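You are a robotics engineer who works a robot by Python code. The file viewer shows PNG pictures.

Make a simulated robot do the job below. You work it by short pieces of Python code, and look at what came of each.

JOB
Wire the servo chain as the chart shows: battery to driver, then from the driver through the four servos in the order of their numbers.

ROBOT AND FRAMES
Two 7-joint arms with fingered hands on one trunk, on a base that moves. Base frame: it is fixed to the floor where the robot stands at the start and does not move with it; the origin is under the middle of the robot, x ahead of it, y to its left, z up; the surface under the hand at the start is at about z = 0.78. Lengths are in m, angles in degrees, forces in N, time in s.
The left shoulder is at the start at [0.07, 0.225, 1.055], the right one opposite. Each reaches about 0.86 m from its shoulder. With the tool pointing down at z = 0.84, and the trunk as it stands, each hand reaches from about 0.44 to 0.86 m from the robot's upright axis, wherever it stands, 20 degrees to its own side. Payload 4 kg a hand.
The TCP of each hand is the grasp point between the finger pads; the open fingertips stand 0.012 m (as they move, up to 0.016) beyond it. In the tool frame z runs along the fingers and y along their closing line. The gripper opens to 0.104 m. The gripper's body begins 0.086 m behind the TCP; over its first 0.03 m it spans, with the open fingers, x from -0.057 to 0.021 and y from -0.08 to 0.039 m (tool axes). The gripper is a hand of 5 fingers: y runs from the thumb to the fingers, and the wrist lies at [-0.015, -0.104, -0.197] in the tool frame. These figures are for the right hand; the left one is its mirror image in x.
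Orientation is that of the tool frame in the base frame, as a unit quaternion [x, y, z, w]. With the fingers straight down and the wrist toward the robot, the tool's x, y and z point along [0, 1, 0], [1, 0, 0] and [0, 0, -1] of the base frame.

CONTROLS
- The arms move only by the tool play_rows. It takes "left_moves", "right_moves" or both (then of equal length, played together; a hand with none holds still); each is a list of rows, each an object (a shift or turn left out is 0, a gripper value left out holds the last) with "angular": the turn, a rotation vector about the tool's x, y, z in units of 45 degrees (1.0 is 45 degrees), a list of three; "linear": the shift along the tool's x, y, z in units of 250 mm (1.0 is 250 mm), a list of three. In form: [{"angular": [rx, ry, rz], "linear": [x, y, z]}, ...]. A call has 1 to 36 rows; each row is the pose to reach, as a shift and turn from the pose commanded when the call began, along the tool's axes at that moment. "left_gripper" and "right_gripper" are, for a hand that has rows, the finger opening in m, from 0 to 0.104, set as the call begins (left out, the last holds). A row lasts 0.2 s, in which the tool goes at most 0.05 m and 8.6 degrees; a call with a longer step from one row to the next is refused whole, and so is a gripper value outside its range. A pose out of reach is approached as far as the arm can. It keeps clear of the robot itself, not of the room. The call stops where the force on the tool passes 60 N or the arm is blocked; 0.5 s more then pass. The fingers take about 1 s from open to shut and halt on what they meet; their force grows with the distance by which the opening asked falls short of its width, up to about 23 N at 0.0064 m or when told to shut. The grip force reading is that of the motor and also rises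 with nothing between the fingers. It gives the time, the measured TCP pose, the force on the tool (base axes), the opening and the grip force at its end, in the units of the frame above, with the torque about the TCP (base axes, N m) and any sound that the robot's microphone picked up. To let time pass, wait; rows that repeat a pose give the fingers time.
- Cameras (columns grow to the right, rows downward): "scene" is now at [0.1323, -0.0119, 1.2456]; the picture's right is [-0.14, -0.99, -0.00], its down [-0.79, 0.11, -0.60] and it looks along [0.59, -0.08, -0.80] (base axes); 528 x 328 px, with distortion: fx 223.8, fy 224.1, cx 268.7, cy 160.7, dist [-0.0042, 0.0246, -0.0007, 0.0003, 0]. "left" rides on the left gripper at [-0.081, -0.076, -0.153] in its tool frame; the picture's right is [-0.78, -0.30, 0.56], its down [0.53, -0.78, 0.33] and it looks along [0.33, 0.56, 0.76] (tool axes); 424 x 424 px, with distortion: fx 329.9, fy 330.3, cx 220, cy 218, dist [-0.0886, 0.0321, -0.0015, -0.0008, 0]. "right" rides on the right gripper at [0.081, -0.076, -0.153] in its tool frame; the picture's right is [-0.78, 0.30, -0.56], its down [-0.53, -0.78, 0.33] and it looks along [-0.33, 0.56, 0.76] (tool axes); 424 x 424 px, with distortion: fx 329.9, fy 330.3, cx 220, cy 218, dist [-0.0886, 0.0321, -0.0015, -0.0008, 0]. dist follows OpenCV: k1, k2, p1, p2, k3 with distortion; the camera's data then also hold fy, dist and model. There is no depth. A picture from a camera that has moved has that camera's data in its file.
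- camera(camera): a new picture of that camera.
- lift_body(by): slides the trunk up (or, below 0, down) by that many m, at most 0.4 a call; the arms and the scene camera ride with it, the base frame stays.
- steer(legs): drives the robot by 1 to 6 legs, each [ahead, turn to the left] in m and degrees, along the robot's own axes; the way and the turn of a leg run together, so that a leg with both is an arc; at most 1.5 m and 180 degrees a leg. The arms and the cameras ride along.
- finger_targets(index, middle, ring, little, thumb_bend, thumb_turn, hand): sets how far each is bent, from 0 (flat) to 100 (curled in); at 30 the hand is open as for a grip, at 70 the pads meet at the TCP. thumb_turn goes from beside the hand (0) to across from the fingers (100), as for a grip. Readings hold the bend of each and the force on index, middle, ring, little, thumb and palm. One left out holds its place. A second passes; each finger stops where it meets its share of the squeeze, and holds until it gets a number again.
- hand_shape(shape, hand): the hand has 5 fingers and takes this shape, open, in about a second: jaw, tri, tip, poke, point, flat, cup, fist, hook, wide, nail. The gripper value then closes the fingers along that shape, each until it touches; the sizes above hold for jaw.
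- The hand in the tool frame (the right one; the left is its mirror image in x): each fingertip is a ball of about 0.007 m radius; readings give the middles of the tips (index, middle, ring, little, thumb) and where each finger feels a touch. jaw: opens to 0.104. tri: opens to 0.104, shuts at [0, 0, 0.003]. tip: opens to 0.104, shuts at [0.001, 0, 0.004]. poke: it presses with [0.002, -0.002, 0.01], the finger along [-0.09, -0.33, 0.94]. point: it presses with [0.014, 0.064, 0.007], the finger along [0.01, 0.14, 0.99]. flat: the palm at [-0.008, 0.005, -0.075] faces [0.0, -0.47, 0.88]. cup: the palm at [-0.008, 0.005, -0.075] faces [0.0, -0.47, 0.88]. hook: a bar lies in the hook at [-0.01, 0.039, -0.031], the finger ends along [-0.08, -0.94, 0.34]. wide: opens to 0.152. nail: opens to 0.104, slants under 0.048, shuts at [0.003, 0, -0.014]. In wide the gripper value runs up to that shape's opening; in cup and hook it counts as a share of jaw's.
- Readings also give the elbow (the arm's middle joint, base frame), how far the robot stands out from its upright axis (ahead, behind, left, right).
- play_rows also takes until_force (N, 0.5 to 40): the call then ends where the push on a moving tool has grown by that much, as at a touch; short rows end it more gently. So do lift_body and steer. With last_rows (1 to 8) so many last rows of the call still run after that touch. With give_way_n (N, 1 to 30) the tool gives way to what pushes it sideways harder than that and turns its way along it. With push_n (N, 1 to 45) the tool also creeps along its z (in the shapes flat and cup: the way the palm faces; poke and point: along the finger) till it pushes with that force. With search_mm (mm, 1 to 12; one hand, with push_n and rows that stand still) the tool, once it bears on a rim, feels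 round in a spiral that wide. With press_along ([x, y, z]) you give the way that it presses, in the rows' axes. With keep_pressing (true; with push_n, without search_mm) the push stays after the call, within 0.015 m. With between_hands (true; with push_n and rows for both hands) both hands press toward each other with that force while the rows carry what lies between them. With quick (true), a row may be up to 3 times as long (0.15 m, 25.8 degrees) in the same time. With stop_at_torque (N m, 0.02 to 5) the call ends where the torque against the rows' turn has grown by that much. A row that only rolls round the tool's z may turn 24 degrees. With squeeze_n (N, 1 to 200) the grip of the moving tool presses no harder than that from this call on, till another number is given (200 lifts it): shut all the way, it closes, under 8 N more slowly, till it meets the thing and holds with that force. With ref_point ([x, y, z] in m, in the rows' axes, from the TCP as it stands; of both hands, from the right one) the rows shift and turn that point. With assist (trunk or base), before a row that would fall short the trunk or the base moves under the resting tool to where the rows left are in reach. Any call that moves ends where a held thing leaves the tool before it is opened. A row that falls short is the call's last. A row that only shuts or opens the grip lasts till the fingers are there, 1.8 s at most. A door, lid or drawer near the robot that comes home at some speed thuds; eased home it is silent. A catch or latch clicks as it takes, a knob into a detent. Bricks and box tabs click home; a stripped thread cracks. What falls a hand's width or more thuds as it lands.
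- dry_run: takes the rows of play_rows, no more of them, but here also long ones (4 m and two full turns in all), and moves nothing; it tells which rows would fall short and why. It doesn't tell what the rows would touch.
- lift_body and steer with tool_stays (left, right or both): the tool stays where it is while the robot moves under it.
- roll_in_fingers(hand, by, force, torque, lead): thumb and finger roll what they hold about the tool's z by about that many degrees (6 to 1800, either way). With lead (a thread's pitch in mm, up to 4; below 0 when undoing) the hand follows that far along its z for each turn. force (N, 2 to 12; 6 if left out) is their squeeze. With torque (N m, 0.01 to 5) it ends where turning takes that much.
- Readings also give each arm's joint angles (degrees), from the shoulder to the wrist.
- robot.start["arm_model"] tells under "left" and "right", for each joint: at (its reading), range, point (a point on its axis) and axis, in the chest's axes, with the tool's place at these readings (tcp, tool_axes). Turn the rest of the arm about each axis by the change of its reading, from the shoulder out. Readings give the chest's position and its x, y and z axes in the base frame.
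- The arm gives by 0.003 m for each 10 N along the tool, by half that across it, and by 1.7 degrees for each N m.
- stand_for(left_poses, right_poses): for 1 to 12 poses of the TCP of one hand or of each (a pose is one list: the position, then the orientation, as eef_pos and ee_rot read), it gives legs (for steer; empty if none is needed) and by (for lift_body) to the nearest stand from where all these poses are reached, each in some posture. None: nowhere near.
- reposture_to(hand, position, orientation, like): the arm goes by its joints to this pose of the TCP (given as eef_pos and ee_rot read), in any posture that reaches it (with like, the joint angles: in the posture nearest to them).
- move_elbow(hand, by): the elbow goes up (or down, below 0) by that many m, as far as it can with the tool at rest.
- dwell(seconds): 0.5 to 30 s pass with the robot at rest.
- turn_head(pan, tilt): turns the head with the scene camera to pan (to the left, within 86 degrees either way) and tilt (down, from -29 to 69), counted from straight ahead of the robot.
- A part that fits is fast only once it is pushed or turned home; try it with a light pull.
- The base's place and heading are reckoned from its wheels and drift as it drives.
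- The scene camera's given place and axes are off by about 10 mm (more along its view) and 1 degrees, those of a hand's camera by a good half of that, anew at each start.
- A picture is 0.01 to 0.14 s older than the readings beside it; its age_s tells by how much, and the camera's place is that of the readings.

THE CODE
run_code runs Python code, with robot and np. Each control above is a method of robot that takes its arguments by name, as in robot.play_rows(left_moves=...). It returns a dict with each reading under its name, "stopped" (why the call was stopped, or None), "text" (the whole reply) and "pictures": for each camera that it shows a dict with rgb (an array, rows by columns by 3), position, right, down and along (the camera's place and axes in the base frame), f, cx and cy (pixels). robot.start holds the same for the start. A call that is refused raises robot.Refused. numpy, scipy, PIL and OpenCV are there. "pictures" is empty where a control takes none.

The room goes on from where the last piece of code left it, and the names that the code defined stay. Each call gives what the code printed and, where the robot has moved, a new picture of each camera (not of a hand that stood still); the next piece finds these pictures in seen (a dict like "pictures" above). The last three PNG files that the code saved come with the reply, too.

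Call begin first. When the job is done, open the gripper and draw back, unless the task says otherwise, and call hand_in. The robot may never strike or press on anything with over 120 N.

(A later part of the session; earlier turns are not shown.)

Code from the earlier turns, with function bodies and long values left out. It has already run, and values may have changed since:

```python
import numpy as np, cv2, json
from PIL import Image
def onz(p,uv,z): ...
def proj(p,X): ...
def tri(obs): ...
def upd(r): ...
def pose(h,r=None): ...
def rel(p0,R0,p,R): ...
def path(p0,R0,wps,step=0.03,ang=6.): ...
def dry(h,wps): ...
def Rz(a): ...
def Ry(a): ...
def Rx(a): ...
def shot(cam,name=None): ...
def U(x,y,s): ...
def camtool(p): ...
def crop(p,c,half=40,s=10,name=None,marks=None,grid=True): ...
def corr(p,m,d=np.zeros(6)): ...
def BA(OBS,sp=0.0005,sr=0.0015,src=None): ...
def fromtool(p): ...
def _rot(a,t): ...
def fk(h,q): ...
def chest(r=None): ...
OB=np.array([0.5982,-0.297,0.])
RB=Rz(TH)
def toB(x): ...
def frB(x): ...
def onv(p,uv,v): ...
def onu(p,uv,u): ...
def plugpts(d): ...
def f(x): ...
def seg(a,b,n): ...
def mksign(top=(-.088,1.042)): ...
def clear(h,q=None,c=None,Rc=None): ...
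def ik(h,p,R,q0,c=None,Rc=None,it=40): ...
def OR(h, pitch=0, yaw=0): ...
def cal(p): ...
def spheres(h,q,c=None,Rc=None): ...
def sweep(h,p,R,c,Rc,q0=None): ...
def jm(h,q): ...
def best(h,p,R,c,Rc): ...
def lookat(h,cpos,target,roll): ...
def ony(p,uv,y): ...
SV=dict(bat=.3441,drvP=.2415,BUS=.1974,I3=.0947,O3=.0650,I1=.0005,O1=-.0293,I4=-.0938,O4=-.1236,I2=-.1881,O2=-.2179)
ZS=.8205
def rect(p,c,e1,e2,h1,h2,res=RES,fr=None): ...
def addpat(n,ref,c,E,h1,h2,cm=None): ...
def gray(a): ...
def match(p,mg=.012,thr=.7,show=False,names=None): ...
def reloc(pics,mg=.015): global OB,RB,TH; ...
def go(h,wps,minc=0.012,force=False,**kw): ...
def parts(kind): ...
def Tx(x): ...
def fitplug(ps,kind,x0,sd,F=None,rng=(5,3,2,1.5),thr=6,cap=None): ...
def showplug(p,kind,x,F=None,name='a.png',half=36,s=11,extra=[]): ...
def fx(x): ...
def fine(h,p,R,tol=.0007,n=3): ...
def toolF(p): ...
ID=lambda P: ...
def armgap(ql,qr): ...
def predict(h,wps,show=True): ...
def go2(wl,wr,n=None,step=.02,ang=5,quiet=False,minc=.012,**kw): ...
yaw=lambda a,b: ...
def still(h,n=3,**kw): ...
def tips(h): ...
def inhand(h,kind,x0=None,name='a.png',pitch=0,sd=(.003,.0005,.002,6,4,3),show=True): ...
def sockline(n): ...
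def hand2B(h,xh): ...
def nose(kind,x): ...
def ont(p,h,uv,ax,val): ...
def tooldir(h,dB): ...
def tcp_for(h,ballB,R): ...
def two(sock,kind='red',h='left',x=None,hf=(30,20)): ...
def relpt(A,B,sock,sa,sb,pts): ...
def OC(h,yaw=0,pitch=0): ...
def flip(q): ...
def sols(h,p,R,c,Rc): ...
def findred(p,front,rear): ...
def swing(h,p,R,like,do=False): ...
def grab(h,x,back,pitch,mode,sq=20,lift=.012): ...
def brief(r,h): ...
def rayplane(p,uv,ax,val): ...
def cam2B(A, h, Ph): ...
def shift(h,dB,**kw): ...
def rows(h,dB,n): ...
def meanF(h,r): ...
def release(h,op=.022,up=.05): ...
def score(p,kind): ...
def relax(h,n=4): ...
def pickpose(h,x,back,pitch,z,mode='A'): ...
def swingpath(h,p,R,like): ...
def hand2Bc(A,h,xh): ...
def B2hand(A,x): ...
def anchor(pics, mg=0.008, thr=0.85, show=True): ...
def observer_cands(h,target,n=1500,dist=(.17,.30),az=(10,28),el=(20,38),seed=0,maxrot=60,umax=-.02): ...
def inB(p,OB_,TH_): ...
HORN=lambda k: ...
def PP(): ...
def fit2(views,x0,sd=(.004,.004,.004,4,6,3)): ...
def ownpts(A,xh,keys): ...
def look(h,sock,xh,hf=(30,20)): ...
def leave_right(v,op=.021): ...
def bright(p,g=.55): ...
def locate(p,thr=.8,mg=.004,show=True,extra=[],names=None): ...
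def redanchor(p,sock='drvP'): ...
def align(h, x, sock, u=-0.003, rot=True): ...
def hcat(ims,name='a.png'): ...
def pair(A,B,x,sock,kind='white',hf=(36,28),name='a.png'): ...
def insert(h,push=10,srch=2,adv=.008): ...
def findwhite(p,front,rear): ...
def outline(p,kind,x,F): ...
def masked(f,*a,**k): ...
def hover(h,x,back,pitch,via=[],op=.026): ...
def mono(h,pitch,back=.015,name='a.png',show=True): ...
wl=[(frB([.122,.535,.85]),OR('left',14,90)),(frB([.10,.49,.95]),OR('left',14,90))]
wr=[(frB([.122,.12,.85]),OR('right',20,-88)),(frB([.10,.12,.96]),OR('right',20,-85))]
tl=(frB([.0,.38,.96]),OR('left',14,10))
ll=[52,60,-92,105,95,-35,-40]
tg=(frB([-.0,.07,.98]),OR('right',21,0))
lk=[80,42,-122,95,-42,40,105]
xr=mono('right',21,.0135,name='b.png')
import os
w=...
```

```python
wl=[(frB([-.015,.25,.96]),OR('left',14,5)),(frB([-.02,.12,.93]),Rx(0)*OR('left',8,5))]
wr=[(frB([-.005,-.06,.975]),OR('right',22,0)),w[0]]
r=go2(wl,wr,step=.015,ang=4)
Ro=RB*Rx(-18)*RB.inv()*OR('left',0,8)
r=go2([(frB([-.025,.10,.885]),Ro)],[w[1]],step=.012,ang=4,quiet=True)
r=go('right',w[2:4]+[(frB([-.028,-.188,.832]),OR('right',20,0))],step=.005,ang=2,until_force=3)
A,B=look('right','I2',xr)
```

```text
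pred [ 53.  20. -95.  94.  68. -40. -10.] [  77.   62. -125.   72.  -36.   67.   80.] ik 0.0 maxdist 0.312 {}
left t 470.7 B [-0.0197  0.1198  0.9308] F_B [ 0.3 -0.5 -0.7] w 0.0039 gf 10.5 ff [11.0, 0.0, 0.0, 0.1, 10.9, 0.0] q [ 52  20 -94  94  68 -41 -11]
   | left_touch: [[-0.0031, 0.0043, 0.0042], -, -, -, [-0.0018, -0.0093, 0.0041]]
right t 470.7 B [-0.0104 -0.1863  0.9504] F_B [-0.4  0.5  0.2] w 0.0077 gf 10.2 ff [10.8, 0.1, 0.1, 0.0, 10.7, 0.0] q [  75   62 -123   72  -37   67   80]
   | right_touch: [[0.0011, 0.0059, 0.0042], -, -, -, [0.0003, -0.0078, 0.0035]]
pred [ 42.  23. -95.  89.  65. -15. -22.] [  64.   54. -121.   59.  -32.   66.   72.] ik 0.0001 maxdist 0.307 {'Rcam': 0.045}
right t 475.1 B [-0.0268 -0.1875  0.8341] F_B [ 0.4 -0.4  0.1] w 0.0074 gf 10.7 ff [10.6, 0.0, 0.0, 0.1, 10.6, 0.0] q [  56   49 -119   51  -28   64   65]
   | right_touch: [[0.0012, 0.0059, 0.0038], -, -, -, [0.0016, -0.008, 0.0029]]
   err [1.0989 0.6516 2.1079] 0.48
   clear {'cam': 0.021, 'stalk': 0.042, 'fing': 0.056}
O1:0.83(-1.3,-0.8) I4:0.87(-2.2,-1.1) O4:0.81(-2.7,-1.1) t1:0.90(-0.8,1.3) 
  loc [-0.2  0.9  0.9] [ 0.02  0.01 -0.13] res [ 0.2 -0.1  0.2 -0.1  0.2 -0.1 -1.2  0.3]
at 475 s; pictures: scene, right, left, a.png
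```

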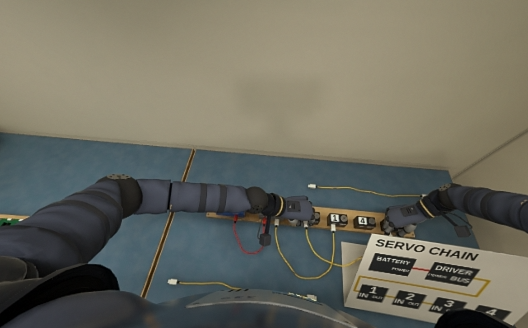

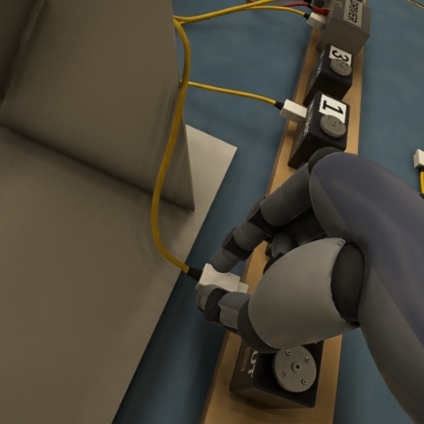

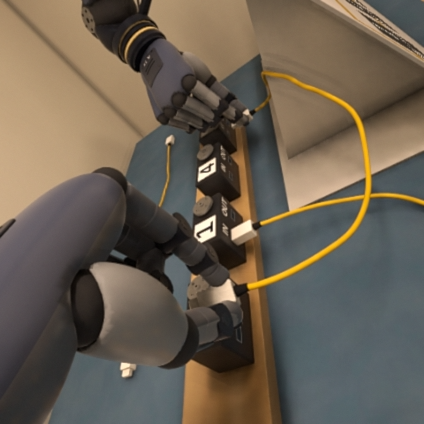

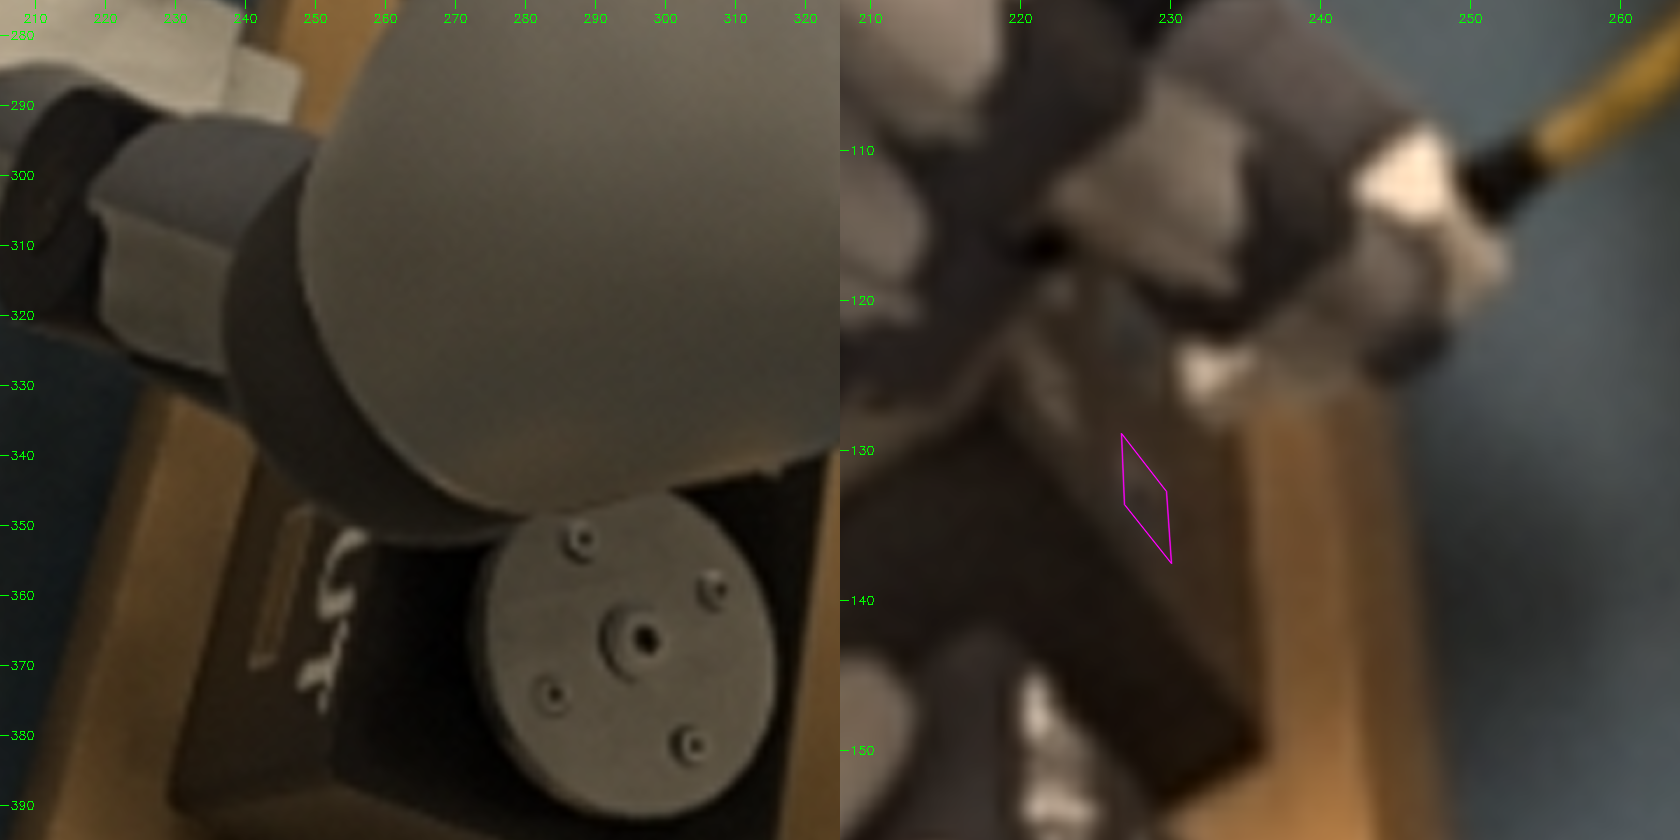

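```python
SK_=lambda n:np.array([0,SV[n],ZS])
print(proj(B,frB(SK_('O2'))))
A=locate(shot('right'),mg=.008,names=['none'],extra=[('O',SK_('O2'),np.array([245.2,359])),('h',HORN('2'),np.array([295.2,367.7]))])
xr=mono('right',21,.0135,show=False)
x0=hand2Bc(A,'right',xr);print(fx(x0),nose('white',x0)*1000)
x=fit2([(A,ownpts(A,xr,['FL','RL','RR','nL']),.5),(B,dict(nL=(230.8,126.3),bnL=(232.7,128.7),RR=(247.3,108.3),bRL=(252.8,118.3)),.6)],x0,sd=(.003,.003,.003,3,3,2))
print(fx(x),nose('white',x)*1000,'hand',fx(B2hand(A,x)));pair(A,bright(B),x,'I2',hf=(36,18))
```

```text
[[227.8005 122.46  ]]

  loc [-2.1 -0.1  4.2] [ 0.06  0.15 -0.02] res [-0.9 -2.7  0.5  0.6]
   inhand pos [13.8 -2.  -2.8] ypr [ -1.4 -22.   -0.2]
pos [ -18.  -185.9  829.3] ypr [-1.4 -1.6 -0.4] [ -11.2331 -186.1092  829.4652]
  res [-0.1 -0.   0.2  0.1  0.8  0.1 -0.4 -0.1  0.2 -0.9  0.4 -0.6  1.5  0.2 -0.5  0.3]
pos [ -18.  -185.7  828.7] ypr [-0.8 -0.2 -0.7] [ -11.1626 -185.7592  828.7087] hand pos [14.1 -1.7 -3.4] ypr [ -0.8 -20.7  -0.7]
at 475 s; pictures: a.png
```

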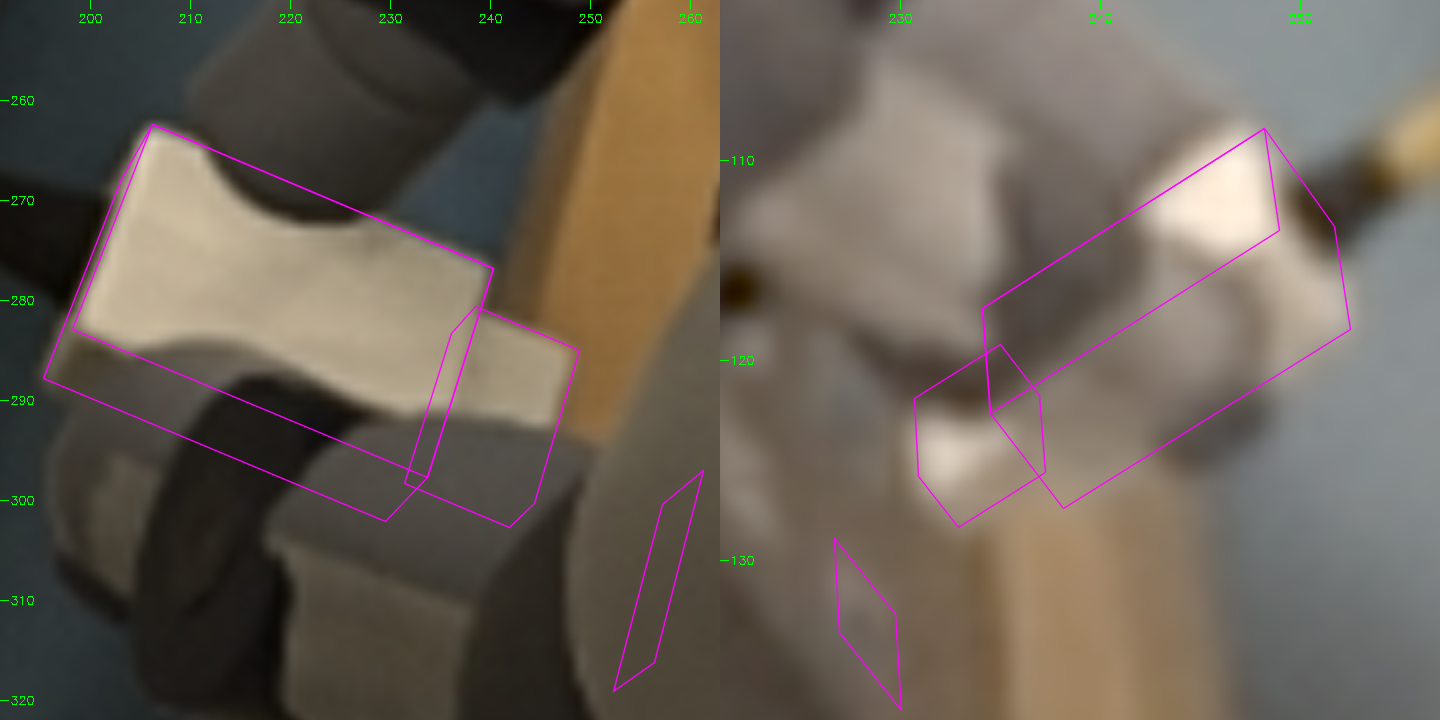

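```python
A=locate(shot('right'),mg=.008,names=['none'],extra=[('O',SK_('O2'),np.array([245.2,359]))]*2)
print('horn by this',toB(onz(A,(295.2,367.7),.8475+OB[2]))-[0,SV['O2'],0])
x0=hand2Bc(A,'right',xr);print(fx(x0),nose('white',x0)*1000)
x=fit2([(A,ownpts(A,xr,['FL','RL','RR','nL']),.5),(B,dict(nL=(230.8,126.3),bnL=(232.7,128.7),RR=(247.3,108.3),bRL=(252.8,118.3)),.6)],x0,sd=(.003,.003,.003,3,3,2))
print(fx(x),nose('white',x)*1000,'hand',fx(B2hand(A,x)));xh=B2hand(A,x)
d=np.array([-.003,SV['I2'],ZS])-nose('white',x);print(d)
r=upd(robot.play_rows(**rows('right',d,8),until_force=2.5));brief(r,'right')
A,B=look('right','I2',xh)
```

```text
loc [-2.   2.1 -0. ] [0.06 0.07 0.03] res [-0. -0. -0. -0.]
horn by this [ 0.0176 -0.0019  0.8475]
pos [ -17.8 -183.8  825.1] ypr [-1.3 -1.6 -0.4] [ -10.9867 -183.9376  825.286 ]
  res [ 0.6 -0.  -0.4 -0.6  0.1  0.4  0.6  0.2  0.9 -0.4  1.1 -0.2  1.7  0.   0.   0.1]
pos [ -18.3 -185.3  828.4] ypr [-0.3  0.6 -1.2] [ -11.4874 -185.3512  828.3208] hand pos [12.2 -3.5  0.1] ypr [ -0.4 -19.8  -1.4]
[ 0.0085 -0.0027 -0.0078]
right t 477.1 B [-0.0182 -0.1901  0.8262] F_B [-0.1  0.  -0.4] w 0.007 gf 10.1 ff [10.5, 0.0, 0.0, 0.1, 10.5, 0.0] q [  54   46 -118   45  -27   66   64]
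   | right_touch: [[0.0014, 0.0056, 0.0037], -, -, -, [-0.0012, -0.0082, 0.0032]]
O1:0.82(-1.4,-1.0) I4:0.87(-2.3,-1.2) O4:0.81(-2.7,-1.1) t1:0.90(-0.8,1.2) 
  loc [-0.3  0.9  0.8] [ 0.01  0.01 -0.13] res [ 0.3 -0.   0.2 -0.1  0.1 -0.1 -1.2  0.2]
at 477 s; pictures: scene, right, a.png
```

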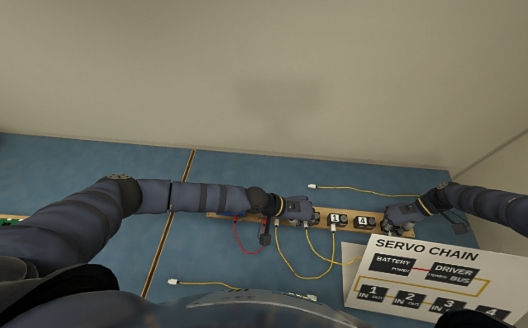

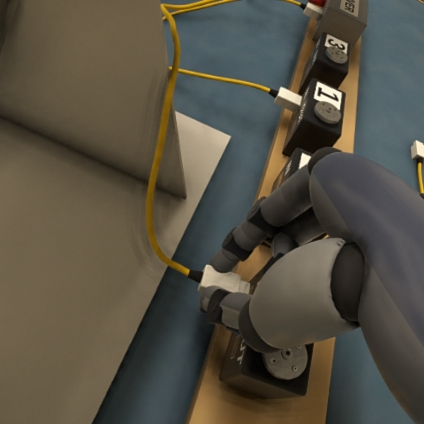

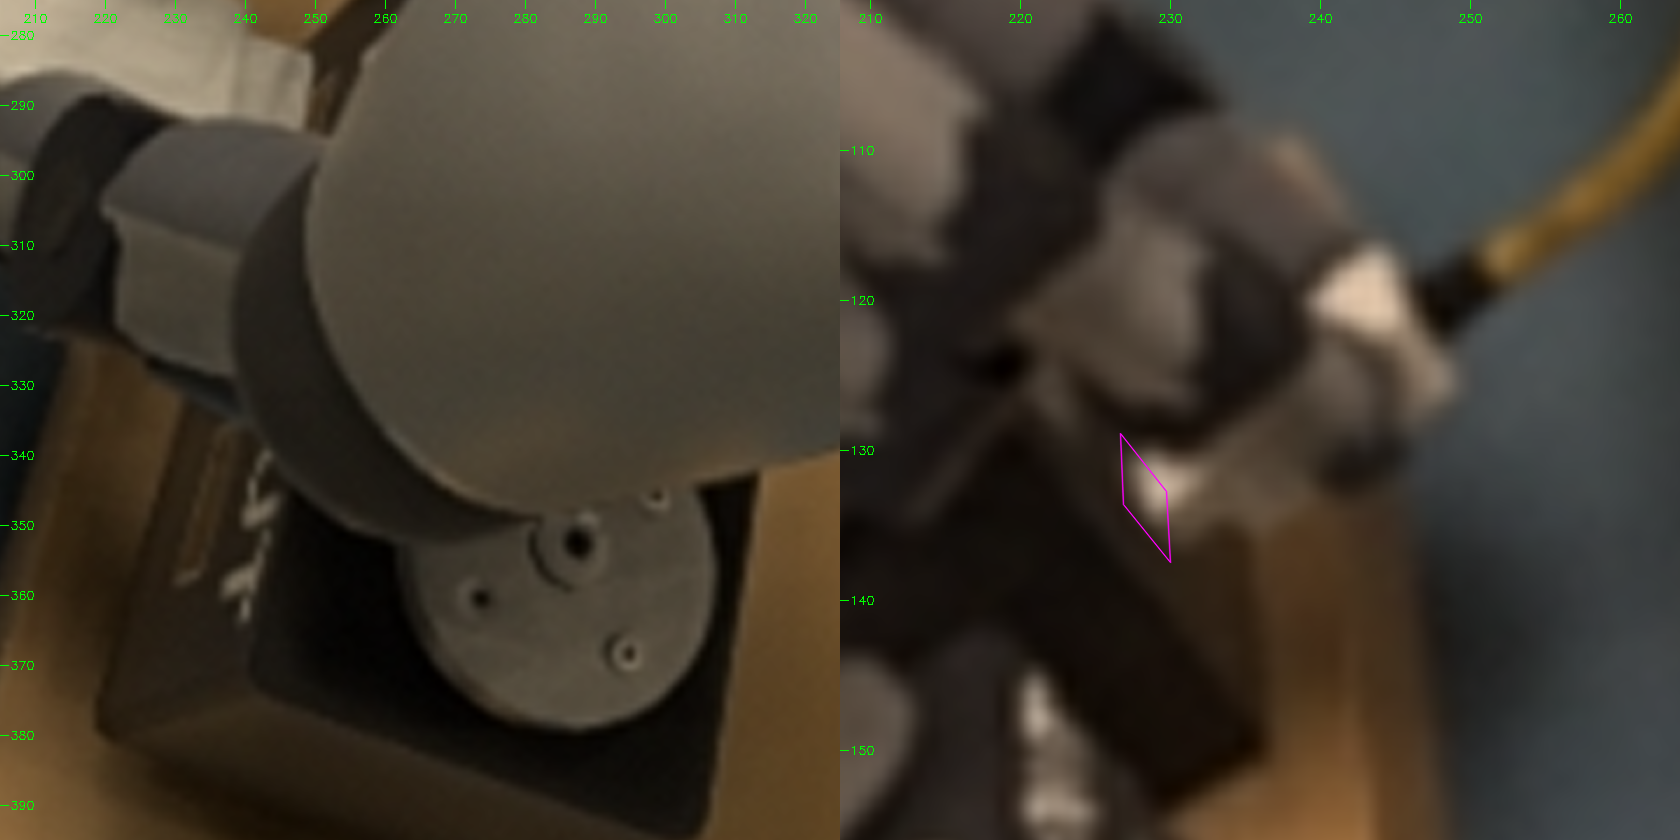

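```python
A=locate(shot('right'),mg=.008,names=['none'],extra=[('O',SK_('O2'),np.array([235.3,346.7]))]*2)
xr=mono('right',21,.0135,show=False)
x0=hand2Bc(A,'right',xr)
x=fit2([(A,ownpts(A,xr,['FL','RL','RR','nL']),.5),(B,dict(nL=(227.6,134),bnL=(229.7,136.7),RR=(244,116),bRL=(249.3,126)),.6)],x0,sd=(.003,.003,.003,3,3,2))
print(fx(x),nose('white',x)*1000)
d=SK_('I2')-nose('white',x);d[0]=0;print(d)
if np.linalg.norm(d)>.0005: r=upd(robot.play_rows(**rows('right',d,2)))
def touch(h,adv=.009):
    p0=toB(pose(h)[0])
    r=upd(robot.play_rows(**rows(h,[adv,0,0],10),until_force=2.5));brief(r,h);print('   moved',((toB(pose(h)[0])-p0)*1000).round(1));return r
r=touch('right')
A,B=look('right','I2',xh)
```

```text
loc [-3.3  2.1  0. ] [0.05 0.07 0.03] res [-0. -0. -0. -0.]
   inhand pos [13.6 -1.9 -0.6] ypr [  3.1 -22.5  -0.1]
  res [ 0.3 -0.   0.  -0.2  0.5  0.2  0.2  0.1  1.3 -0.8  1.  -1.1  1.4  0.7  0.3 -0.2]
pos [  -8.2 -186.7  820.9] ypr [ 3.5 -0.8  0.5] [  -1.4577 -186.2913  820.9624]
[ 0.     -0.0018 -0.0005]
right t 479.8 B [-0.0149 -0.1938  0.8249] F_B [-1.5 -0.1  0. ] w 0.0073 gf 13.4 ff [17.2, 0.1, 0.1, 0.0, 15.6, 0.1] q [  54   46 -117   43  -27   67   63]
   | right_touch: [[0.0031, 0.0066, 0.0038], -, -, -, [-0.0014, -0.0073, 0.0027]]
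   | stopped in row 7 (right hand): the force on the tool changed by as much as was asked; the commanded pose now lies on the row's line, as far along as the tool got
   moved [ 3.4 -1.6  0.7]
O1:0.83(-1.0,-0.6) I4:0.88(-1.9,-0.9) O4:0.81(-2.2,-0.9) t1:0.90(-0.9,1.4) 
  loc [-0.1  0.8  0.8] [ 0.02  0.   -0.12] res [ 0.2 -0.1  0.2 -0.1  0.1 -0.1 -1.2  0.2]
at 480 s; pictures: scene, a.png
```

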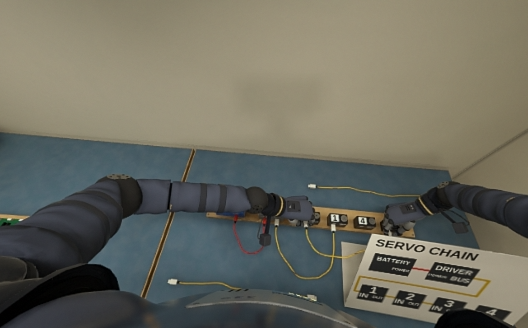

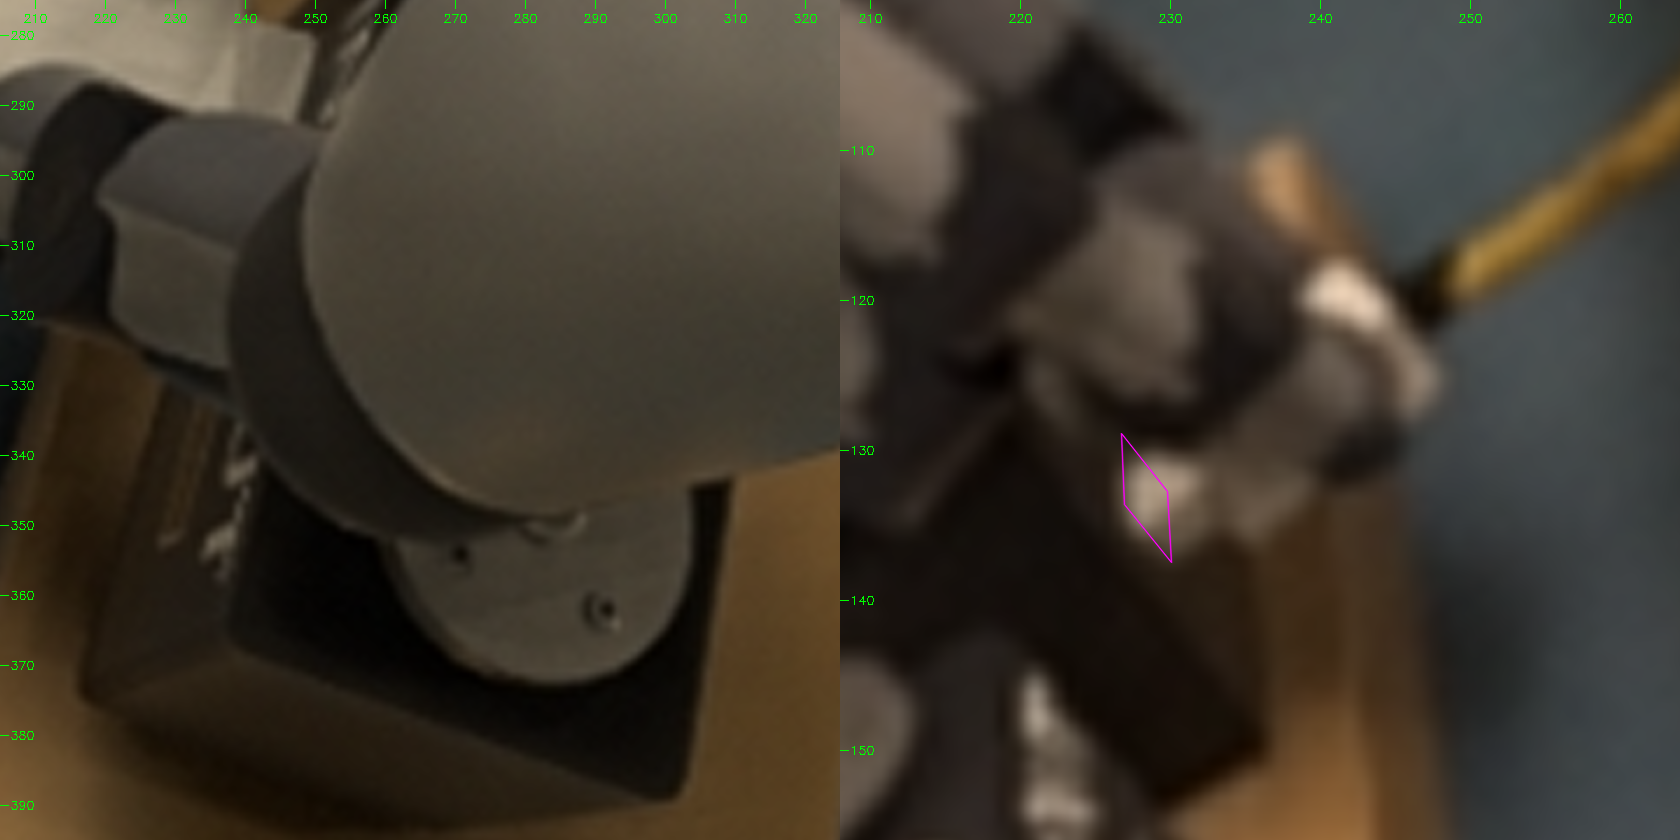

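```python
A=locate(shot('right'),mg=.008,names=['none'],extra=[('O',SK_('O2'),np.array([232.7,341.7]))]*2)
xr=masked(inhand,'right','white',[.0135,-.001,-.0015,6,-22,0],sd=(.003,.0003,.003,5,1.5,1.5),show=False)[0]
x0=hand2Bc(A,'right',xr);print(fx(x0),nose('white',x0)*1000)
x=fit2([(A,ownpts(A,xr,['FL','RL','RR','nL']),.5),(B,dict(nL=(226.8,134.8),bnL=(229.3,137.3),bFL=(235.5,136.3),bRL=(248.3,126.3)),.6)],x0,sd=(.003,.003,.003,3,3,2))
print(fx(x),nose('white',x)*1000);pair(A,bright(B),x,'I2',hf=(36,18))
```

```text
loc [-1.2  3.6  0.3] [0.08 0.05 0.03] res [-0. -0. -0. -0.]
   inhand pos [12.6 -0.9 -0.3] ypr [  4.2 -23.1  -0.2]
pos [  -6.6 -186.8  819.4] ypr [ 4.  -2.7  1.6] [   0.1598 -186.3587  819.7605]
  res [ 0.1  0.   0.1 -0.2  0.4  0.2 -0.   0.   1.8 -0.6  0.9 -0.5 -0.9 -0.6  1.2  0.9]
pos [  -6.7 -187.   819.9] ypr [ 4.5 -1.4  1.7] [   0.075  -186.4976  820.0222]
at 481 s; pictures: a.png
```

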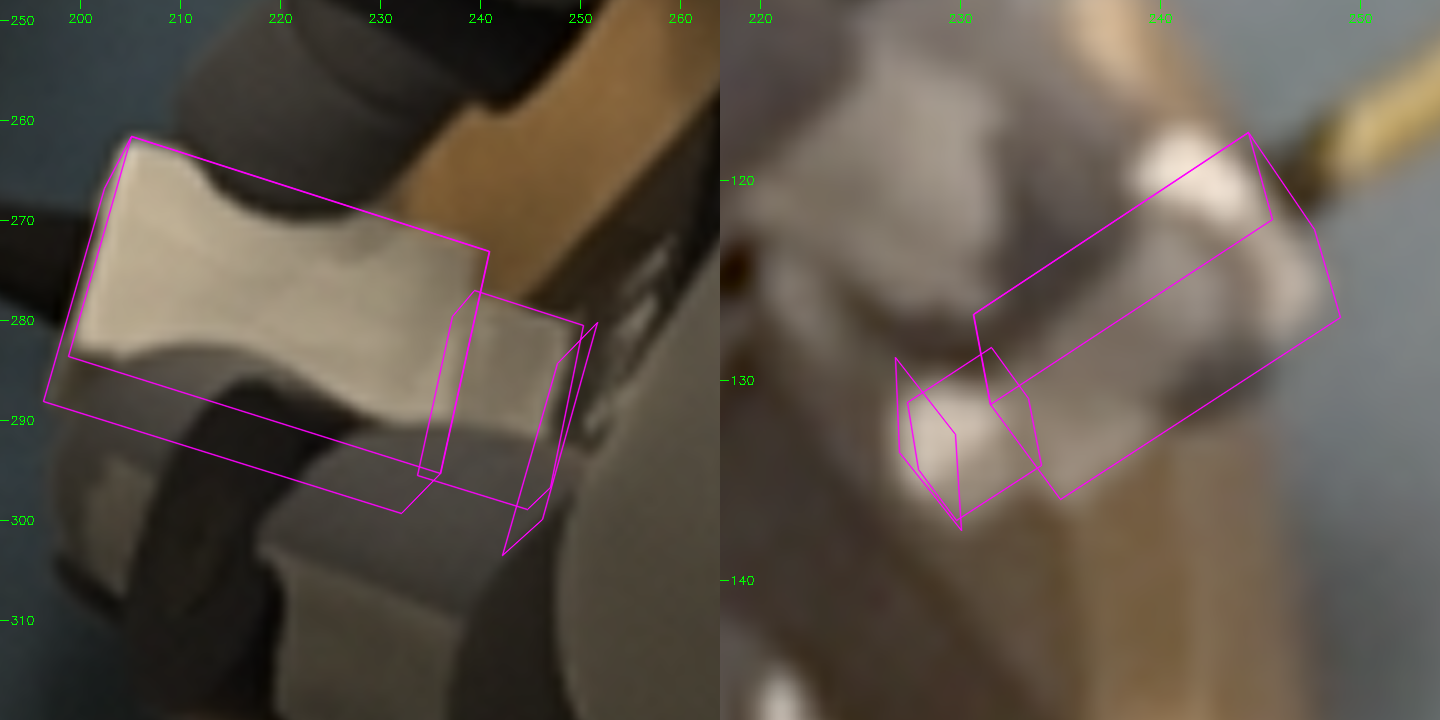

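```python
import inspect
A=shot('right');B=shot('left')
Image.fromarray(np.hstack([A['rgb'],B['rgb']])).resize((1696,848),Image.LANCZOS).save('a.png')
```

```text
at 481 s; pictures: a.png
```

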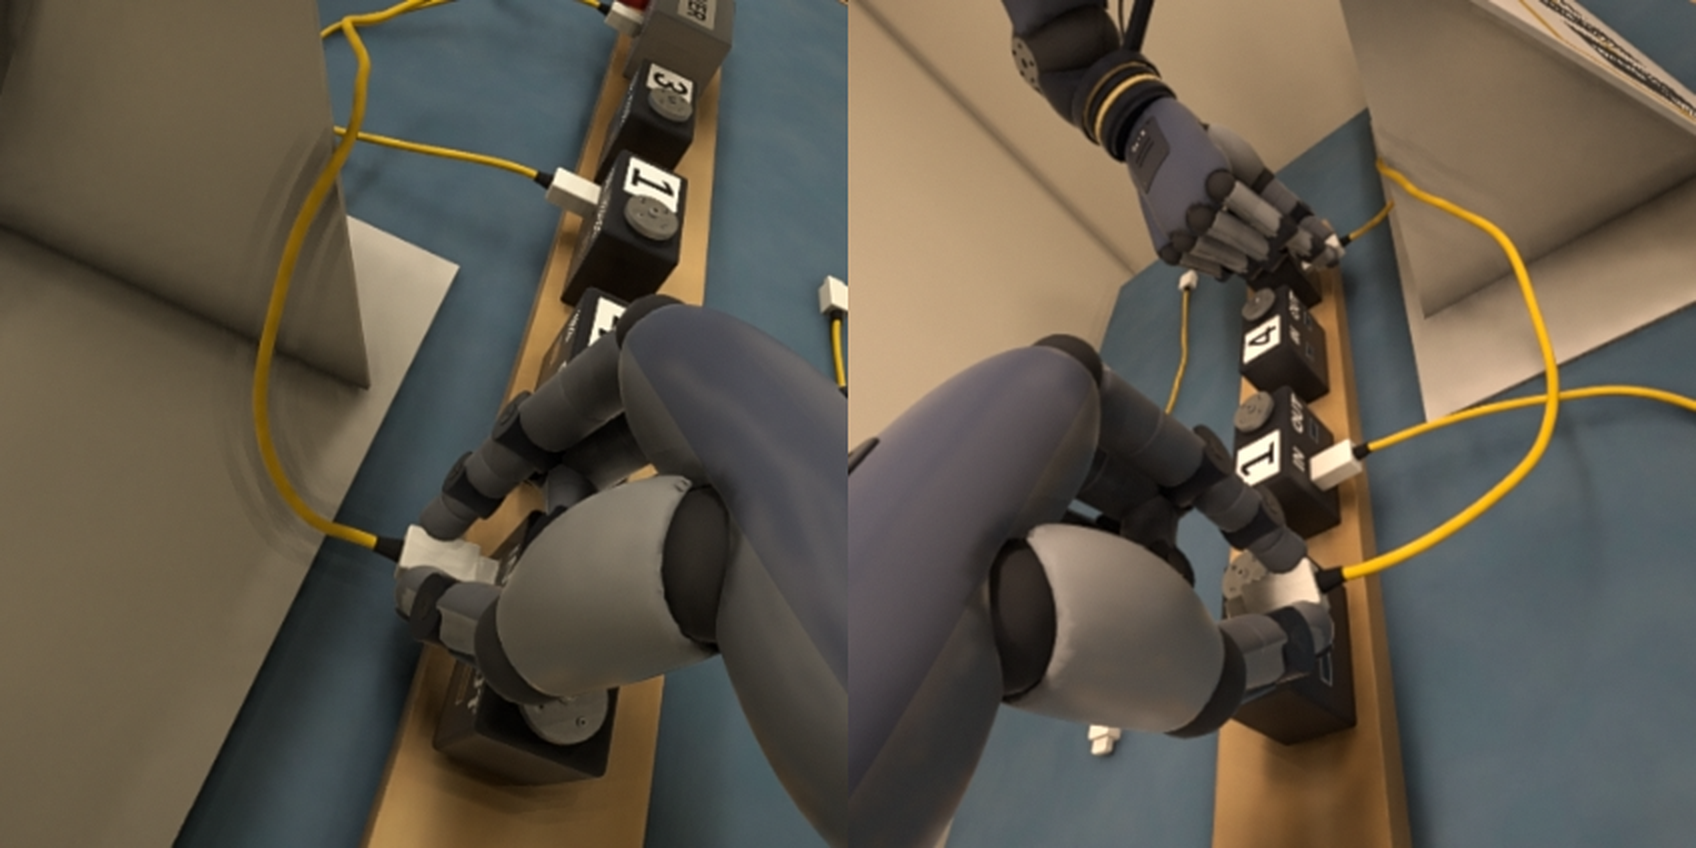

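```python
tp,tR=pose('right');print(toB(tp))
shift('right',[-.002,0,0],step=.002)
tp,tR=pose('right')
n=np.array([-.002,-.1865,.8200])
dR=Rz(-3)
p1=frB([-.002,-.1880,.8205])+dR.apply(tp-frB(n));R1=dR*tR
print(toB(p1))
r=go('right',[(p1,R1)],step=.002,ang=1.5,until_force=3);brief(r,'right')
print(fine('right',p1,R1))
A=cal(shot('right'));B=cal(shot('left'))
Image.fromarray(np.hstack([crop(A,(235,285),40,10),crop(B,(235,125),40,10)])).save('a.png')
```

```text
[-0.0149 -0.1938  0.8249]
[-0.018  -0.194   0.8255]
right t 482.4 B [-0.0186 -0.1937  0.8259] F_B [ 0.2 -0.9 -0.4] w 0.0076 gf 10.4 ff [10.5, 0.0, 0.0, 0.0, 10.6, 0.0] q [  53   48 -117   45  -26   65   64]
   | right_touch: [[0.0019, 0.0067, 0.0037], -, -, -, [0.0011, -0.0082, 0.0036]]
   err [-0.6595  0.2121  0.4   ] 0.43
   clear {'fore': 0.056, 'cam': 0.027, 'stalk': 0.048}
right t 482.4 B [-0.0186 -0.1937  0.8259] F_B [ 0.2 -0.9 -0.4] w 0.0076 gf 10.4 ff [10.5, 0.0, 0.0, 0.0, 10.6, 0.0] q [  53   48 -117   45  -26   65   64]
   | right_touch: [[0.0019, 0.0067, 0.0037], -, -, -, [0.0011, -0.0082, 0.0036]]
[0.6405 0.8121 0.3   ]
at 485 s; pictures: scene, a.png
```

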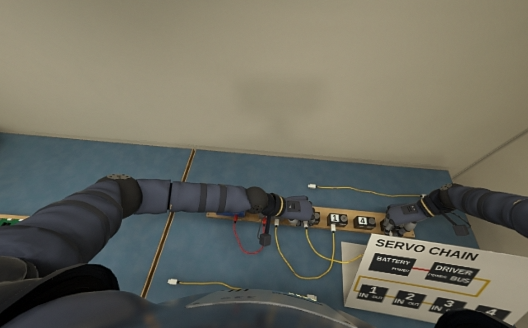

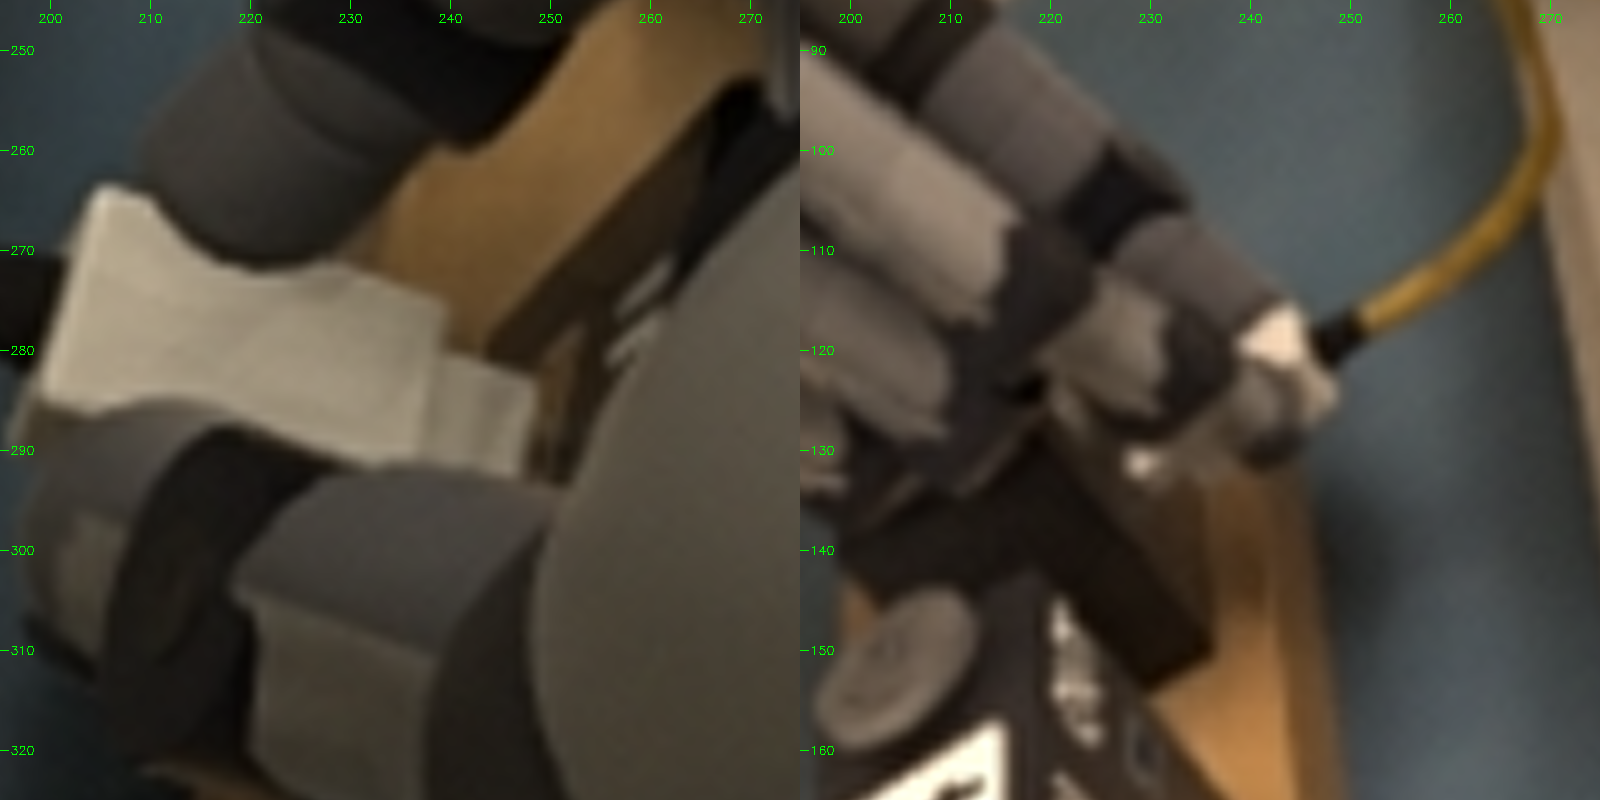

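```python
p0=toB(pose('right')[0])
shift('right',[0,-.0006,-.0003],step=.002)
r=touch('right',.006)
r=still('right',10,push_n=10,search_mm=2,press_along=tooldir('right',[1,0,0]));brief(r,'right');print('   moved',((toB(pose('right')[0])-p0)*1000).round(1))
print(r['text'][:600])
A=cal(shot('right'));B=cal(shot('left'))
Image.fromarray(np.hstack([crop(A,(235,285),40,10),crop(B,(235,125),40,10)])).save('a.png')
```

```text
right t 487.2 B [-0.0155 -0.1934  0.825 ] F_B [-1.3  0.8 -0.1] w 0.0073 gf 16.7 ff [17.3, 0.0, 0.1, 0.0, 16.9, 0.0] q [  53   47 -117   44  -26   66   64]
   | right_touch: [[0.0009, 0.0061, 0.0037], -, -, -, [0.0014, -0.0074, 0.003]]
   | stopped in row 8 (right hand): the force on the tool changed by as much as was asked; the commanded pose now lies on the row's line, as far along as the tool got
   moved [ 1.5 -0.2 -0.5]
right t 497.0 B [-0.011  -0.19    0.8272] F_B [-4.5 -0.8  0.2] w 0.0055 gf 22.9 ff [22.5, 0.0, 0.0, 0.0, 25.4, 0.1] q [  53   44 -116   40  -26   69   64]
   | right_mean force: [-6.37, 0.55, 0.63]
   | right_touch: [[0.0012, 0.0058, 0.004], -, -, -, [0.001, -0.0075, 0.0033]]
   | the right tool went since the first touch: [0.0041, 0.0045, 0.002]
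   | stopped in row 10 (right hand): it sank and bears again, or is held from two sides; the commanded pose is now the measured one
   moved [6.2 3.3 1.4]
time_s: 497.0
left_eef_pos: [0.5578, -0.2016, 0.8832]
left_ee_rot: [0.978, 0.137, 0.001, 0.157]
left_ft_force: [0.1, -0.3, -0.5]
left_mean force: [0.03, 0.0, -0.14]
left_torque: [0.0, -0.04, -0.01]
left_grip_width: 0.0039
left_grip_force: 10.5
left_shape: tip
left_bend: [68.0, 100.0, 100.0, 100.0, 68.0, 100.0]
left_finger forces: [11.0, 0.0, 0.0, 0.1, 11.1, 0.1]
left_fingertips: [[-0.0036, 0.0083, 0.0039], [0.008, -0.0015, -0.0583], [0.0251, -0.0048, -0.0652], [0.0373, -0.0047, -0.0709], [-0.0018, -0.0154, 0.0038]]
left_touch: [[-0.0031, 0.0032, 0.0034], -, -, -, [-0.0017, -0.011, 0.0043]]
lef
at 497 s; pictures: scene, right, a.png
```

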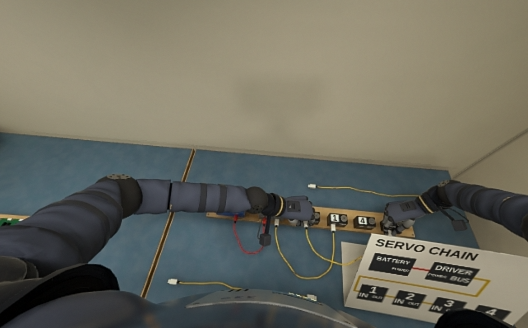

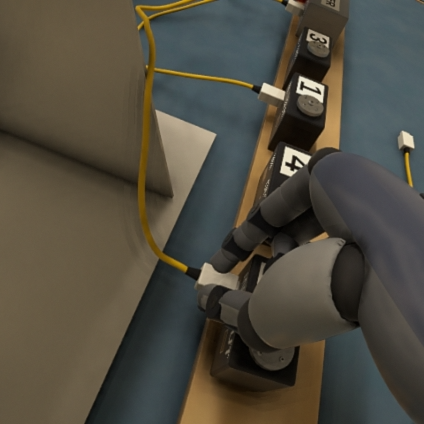

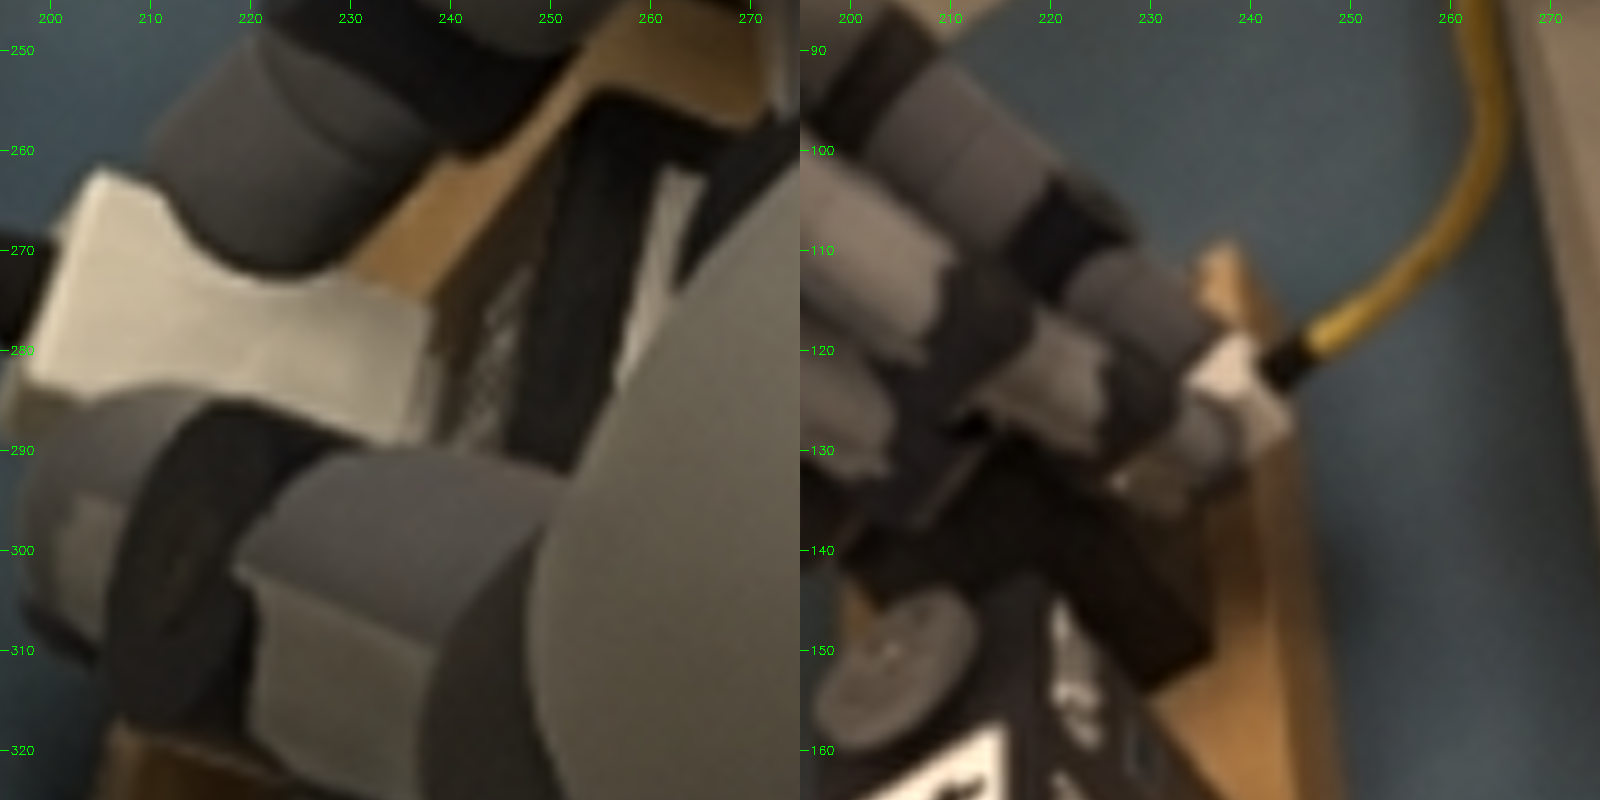

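```python
p0=toB(pose('right')[0])
r=still('right',10,push_n=12,press_along=tooldir('right',[1,0,0]));brief(r,'right');print('   moved',((toB(pose('right')[0])-p0)*1000).round(1))
print([l for l in r['text'].split('\n') if 'heard' in l or 'torque' in l])
A=cal(shot('right'));B=cal(shot('left'))
Image.fromarray(np.hstack([crop(A,(235,285),40,10),crop(B,(235,125),40,10)])).save('a.png')
```

```text
right t 499.3 B [-0.0079 -0.1913  0.8269] F_B [-12.4   1.8   2.4] w 0.0055 gf 22.8 ff [23.1, 0.0, 0.0, 0.0, 26.9, 0.0] q [  52   44 -116   38  -26   70   64]
   | right_mean force: [-11.0, -0.59, 2.25]
   | right_touch: [[0.0011, 0.006, 0.0038], -, -, -, [0.0011, -0.0079, 0.0032]]
   moved [ 3.1 -1.3 -0.3]
['left_torque: [0.0, 0.0, -0.01]', 'right_torque: [-0.01, -0.04, -0.1]']
at 499 s; pictures: scene, a.png
```

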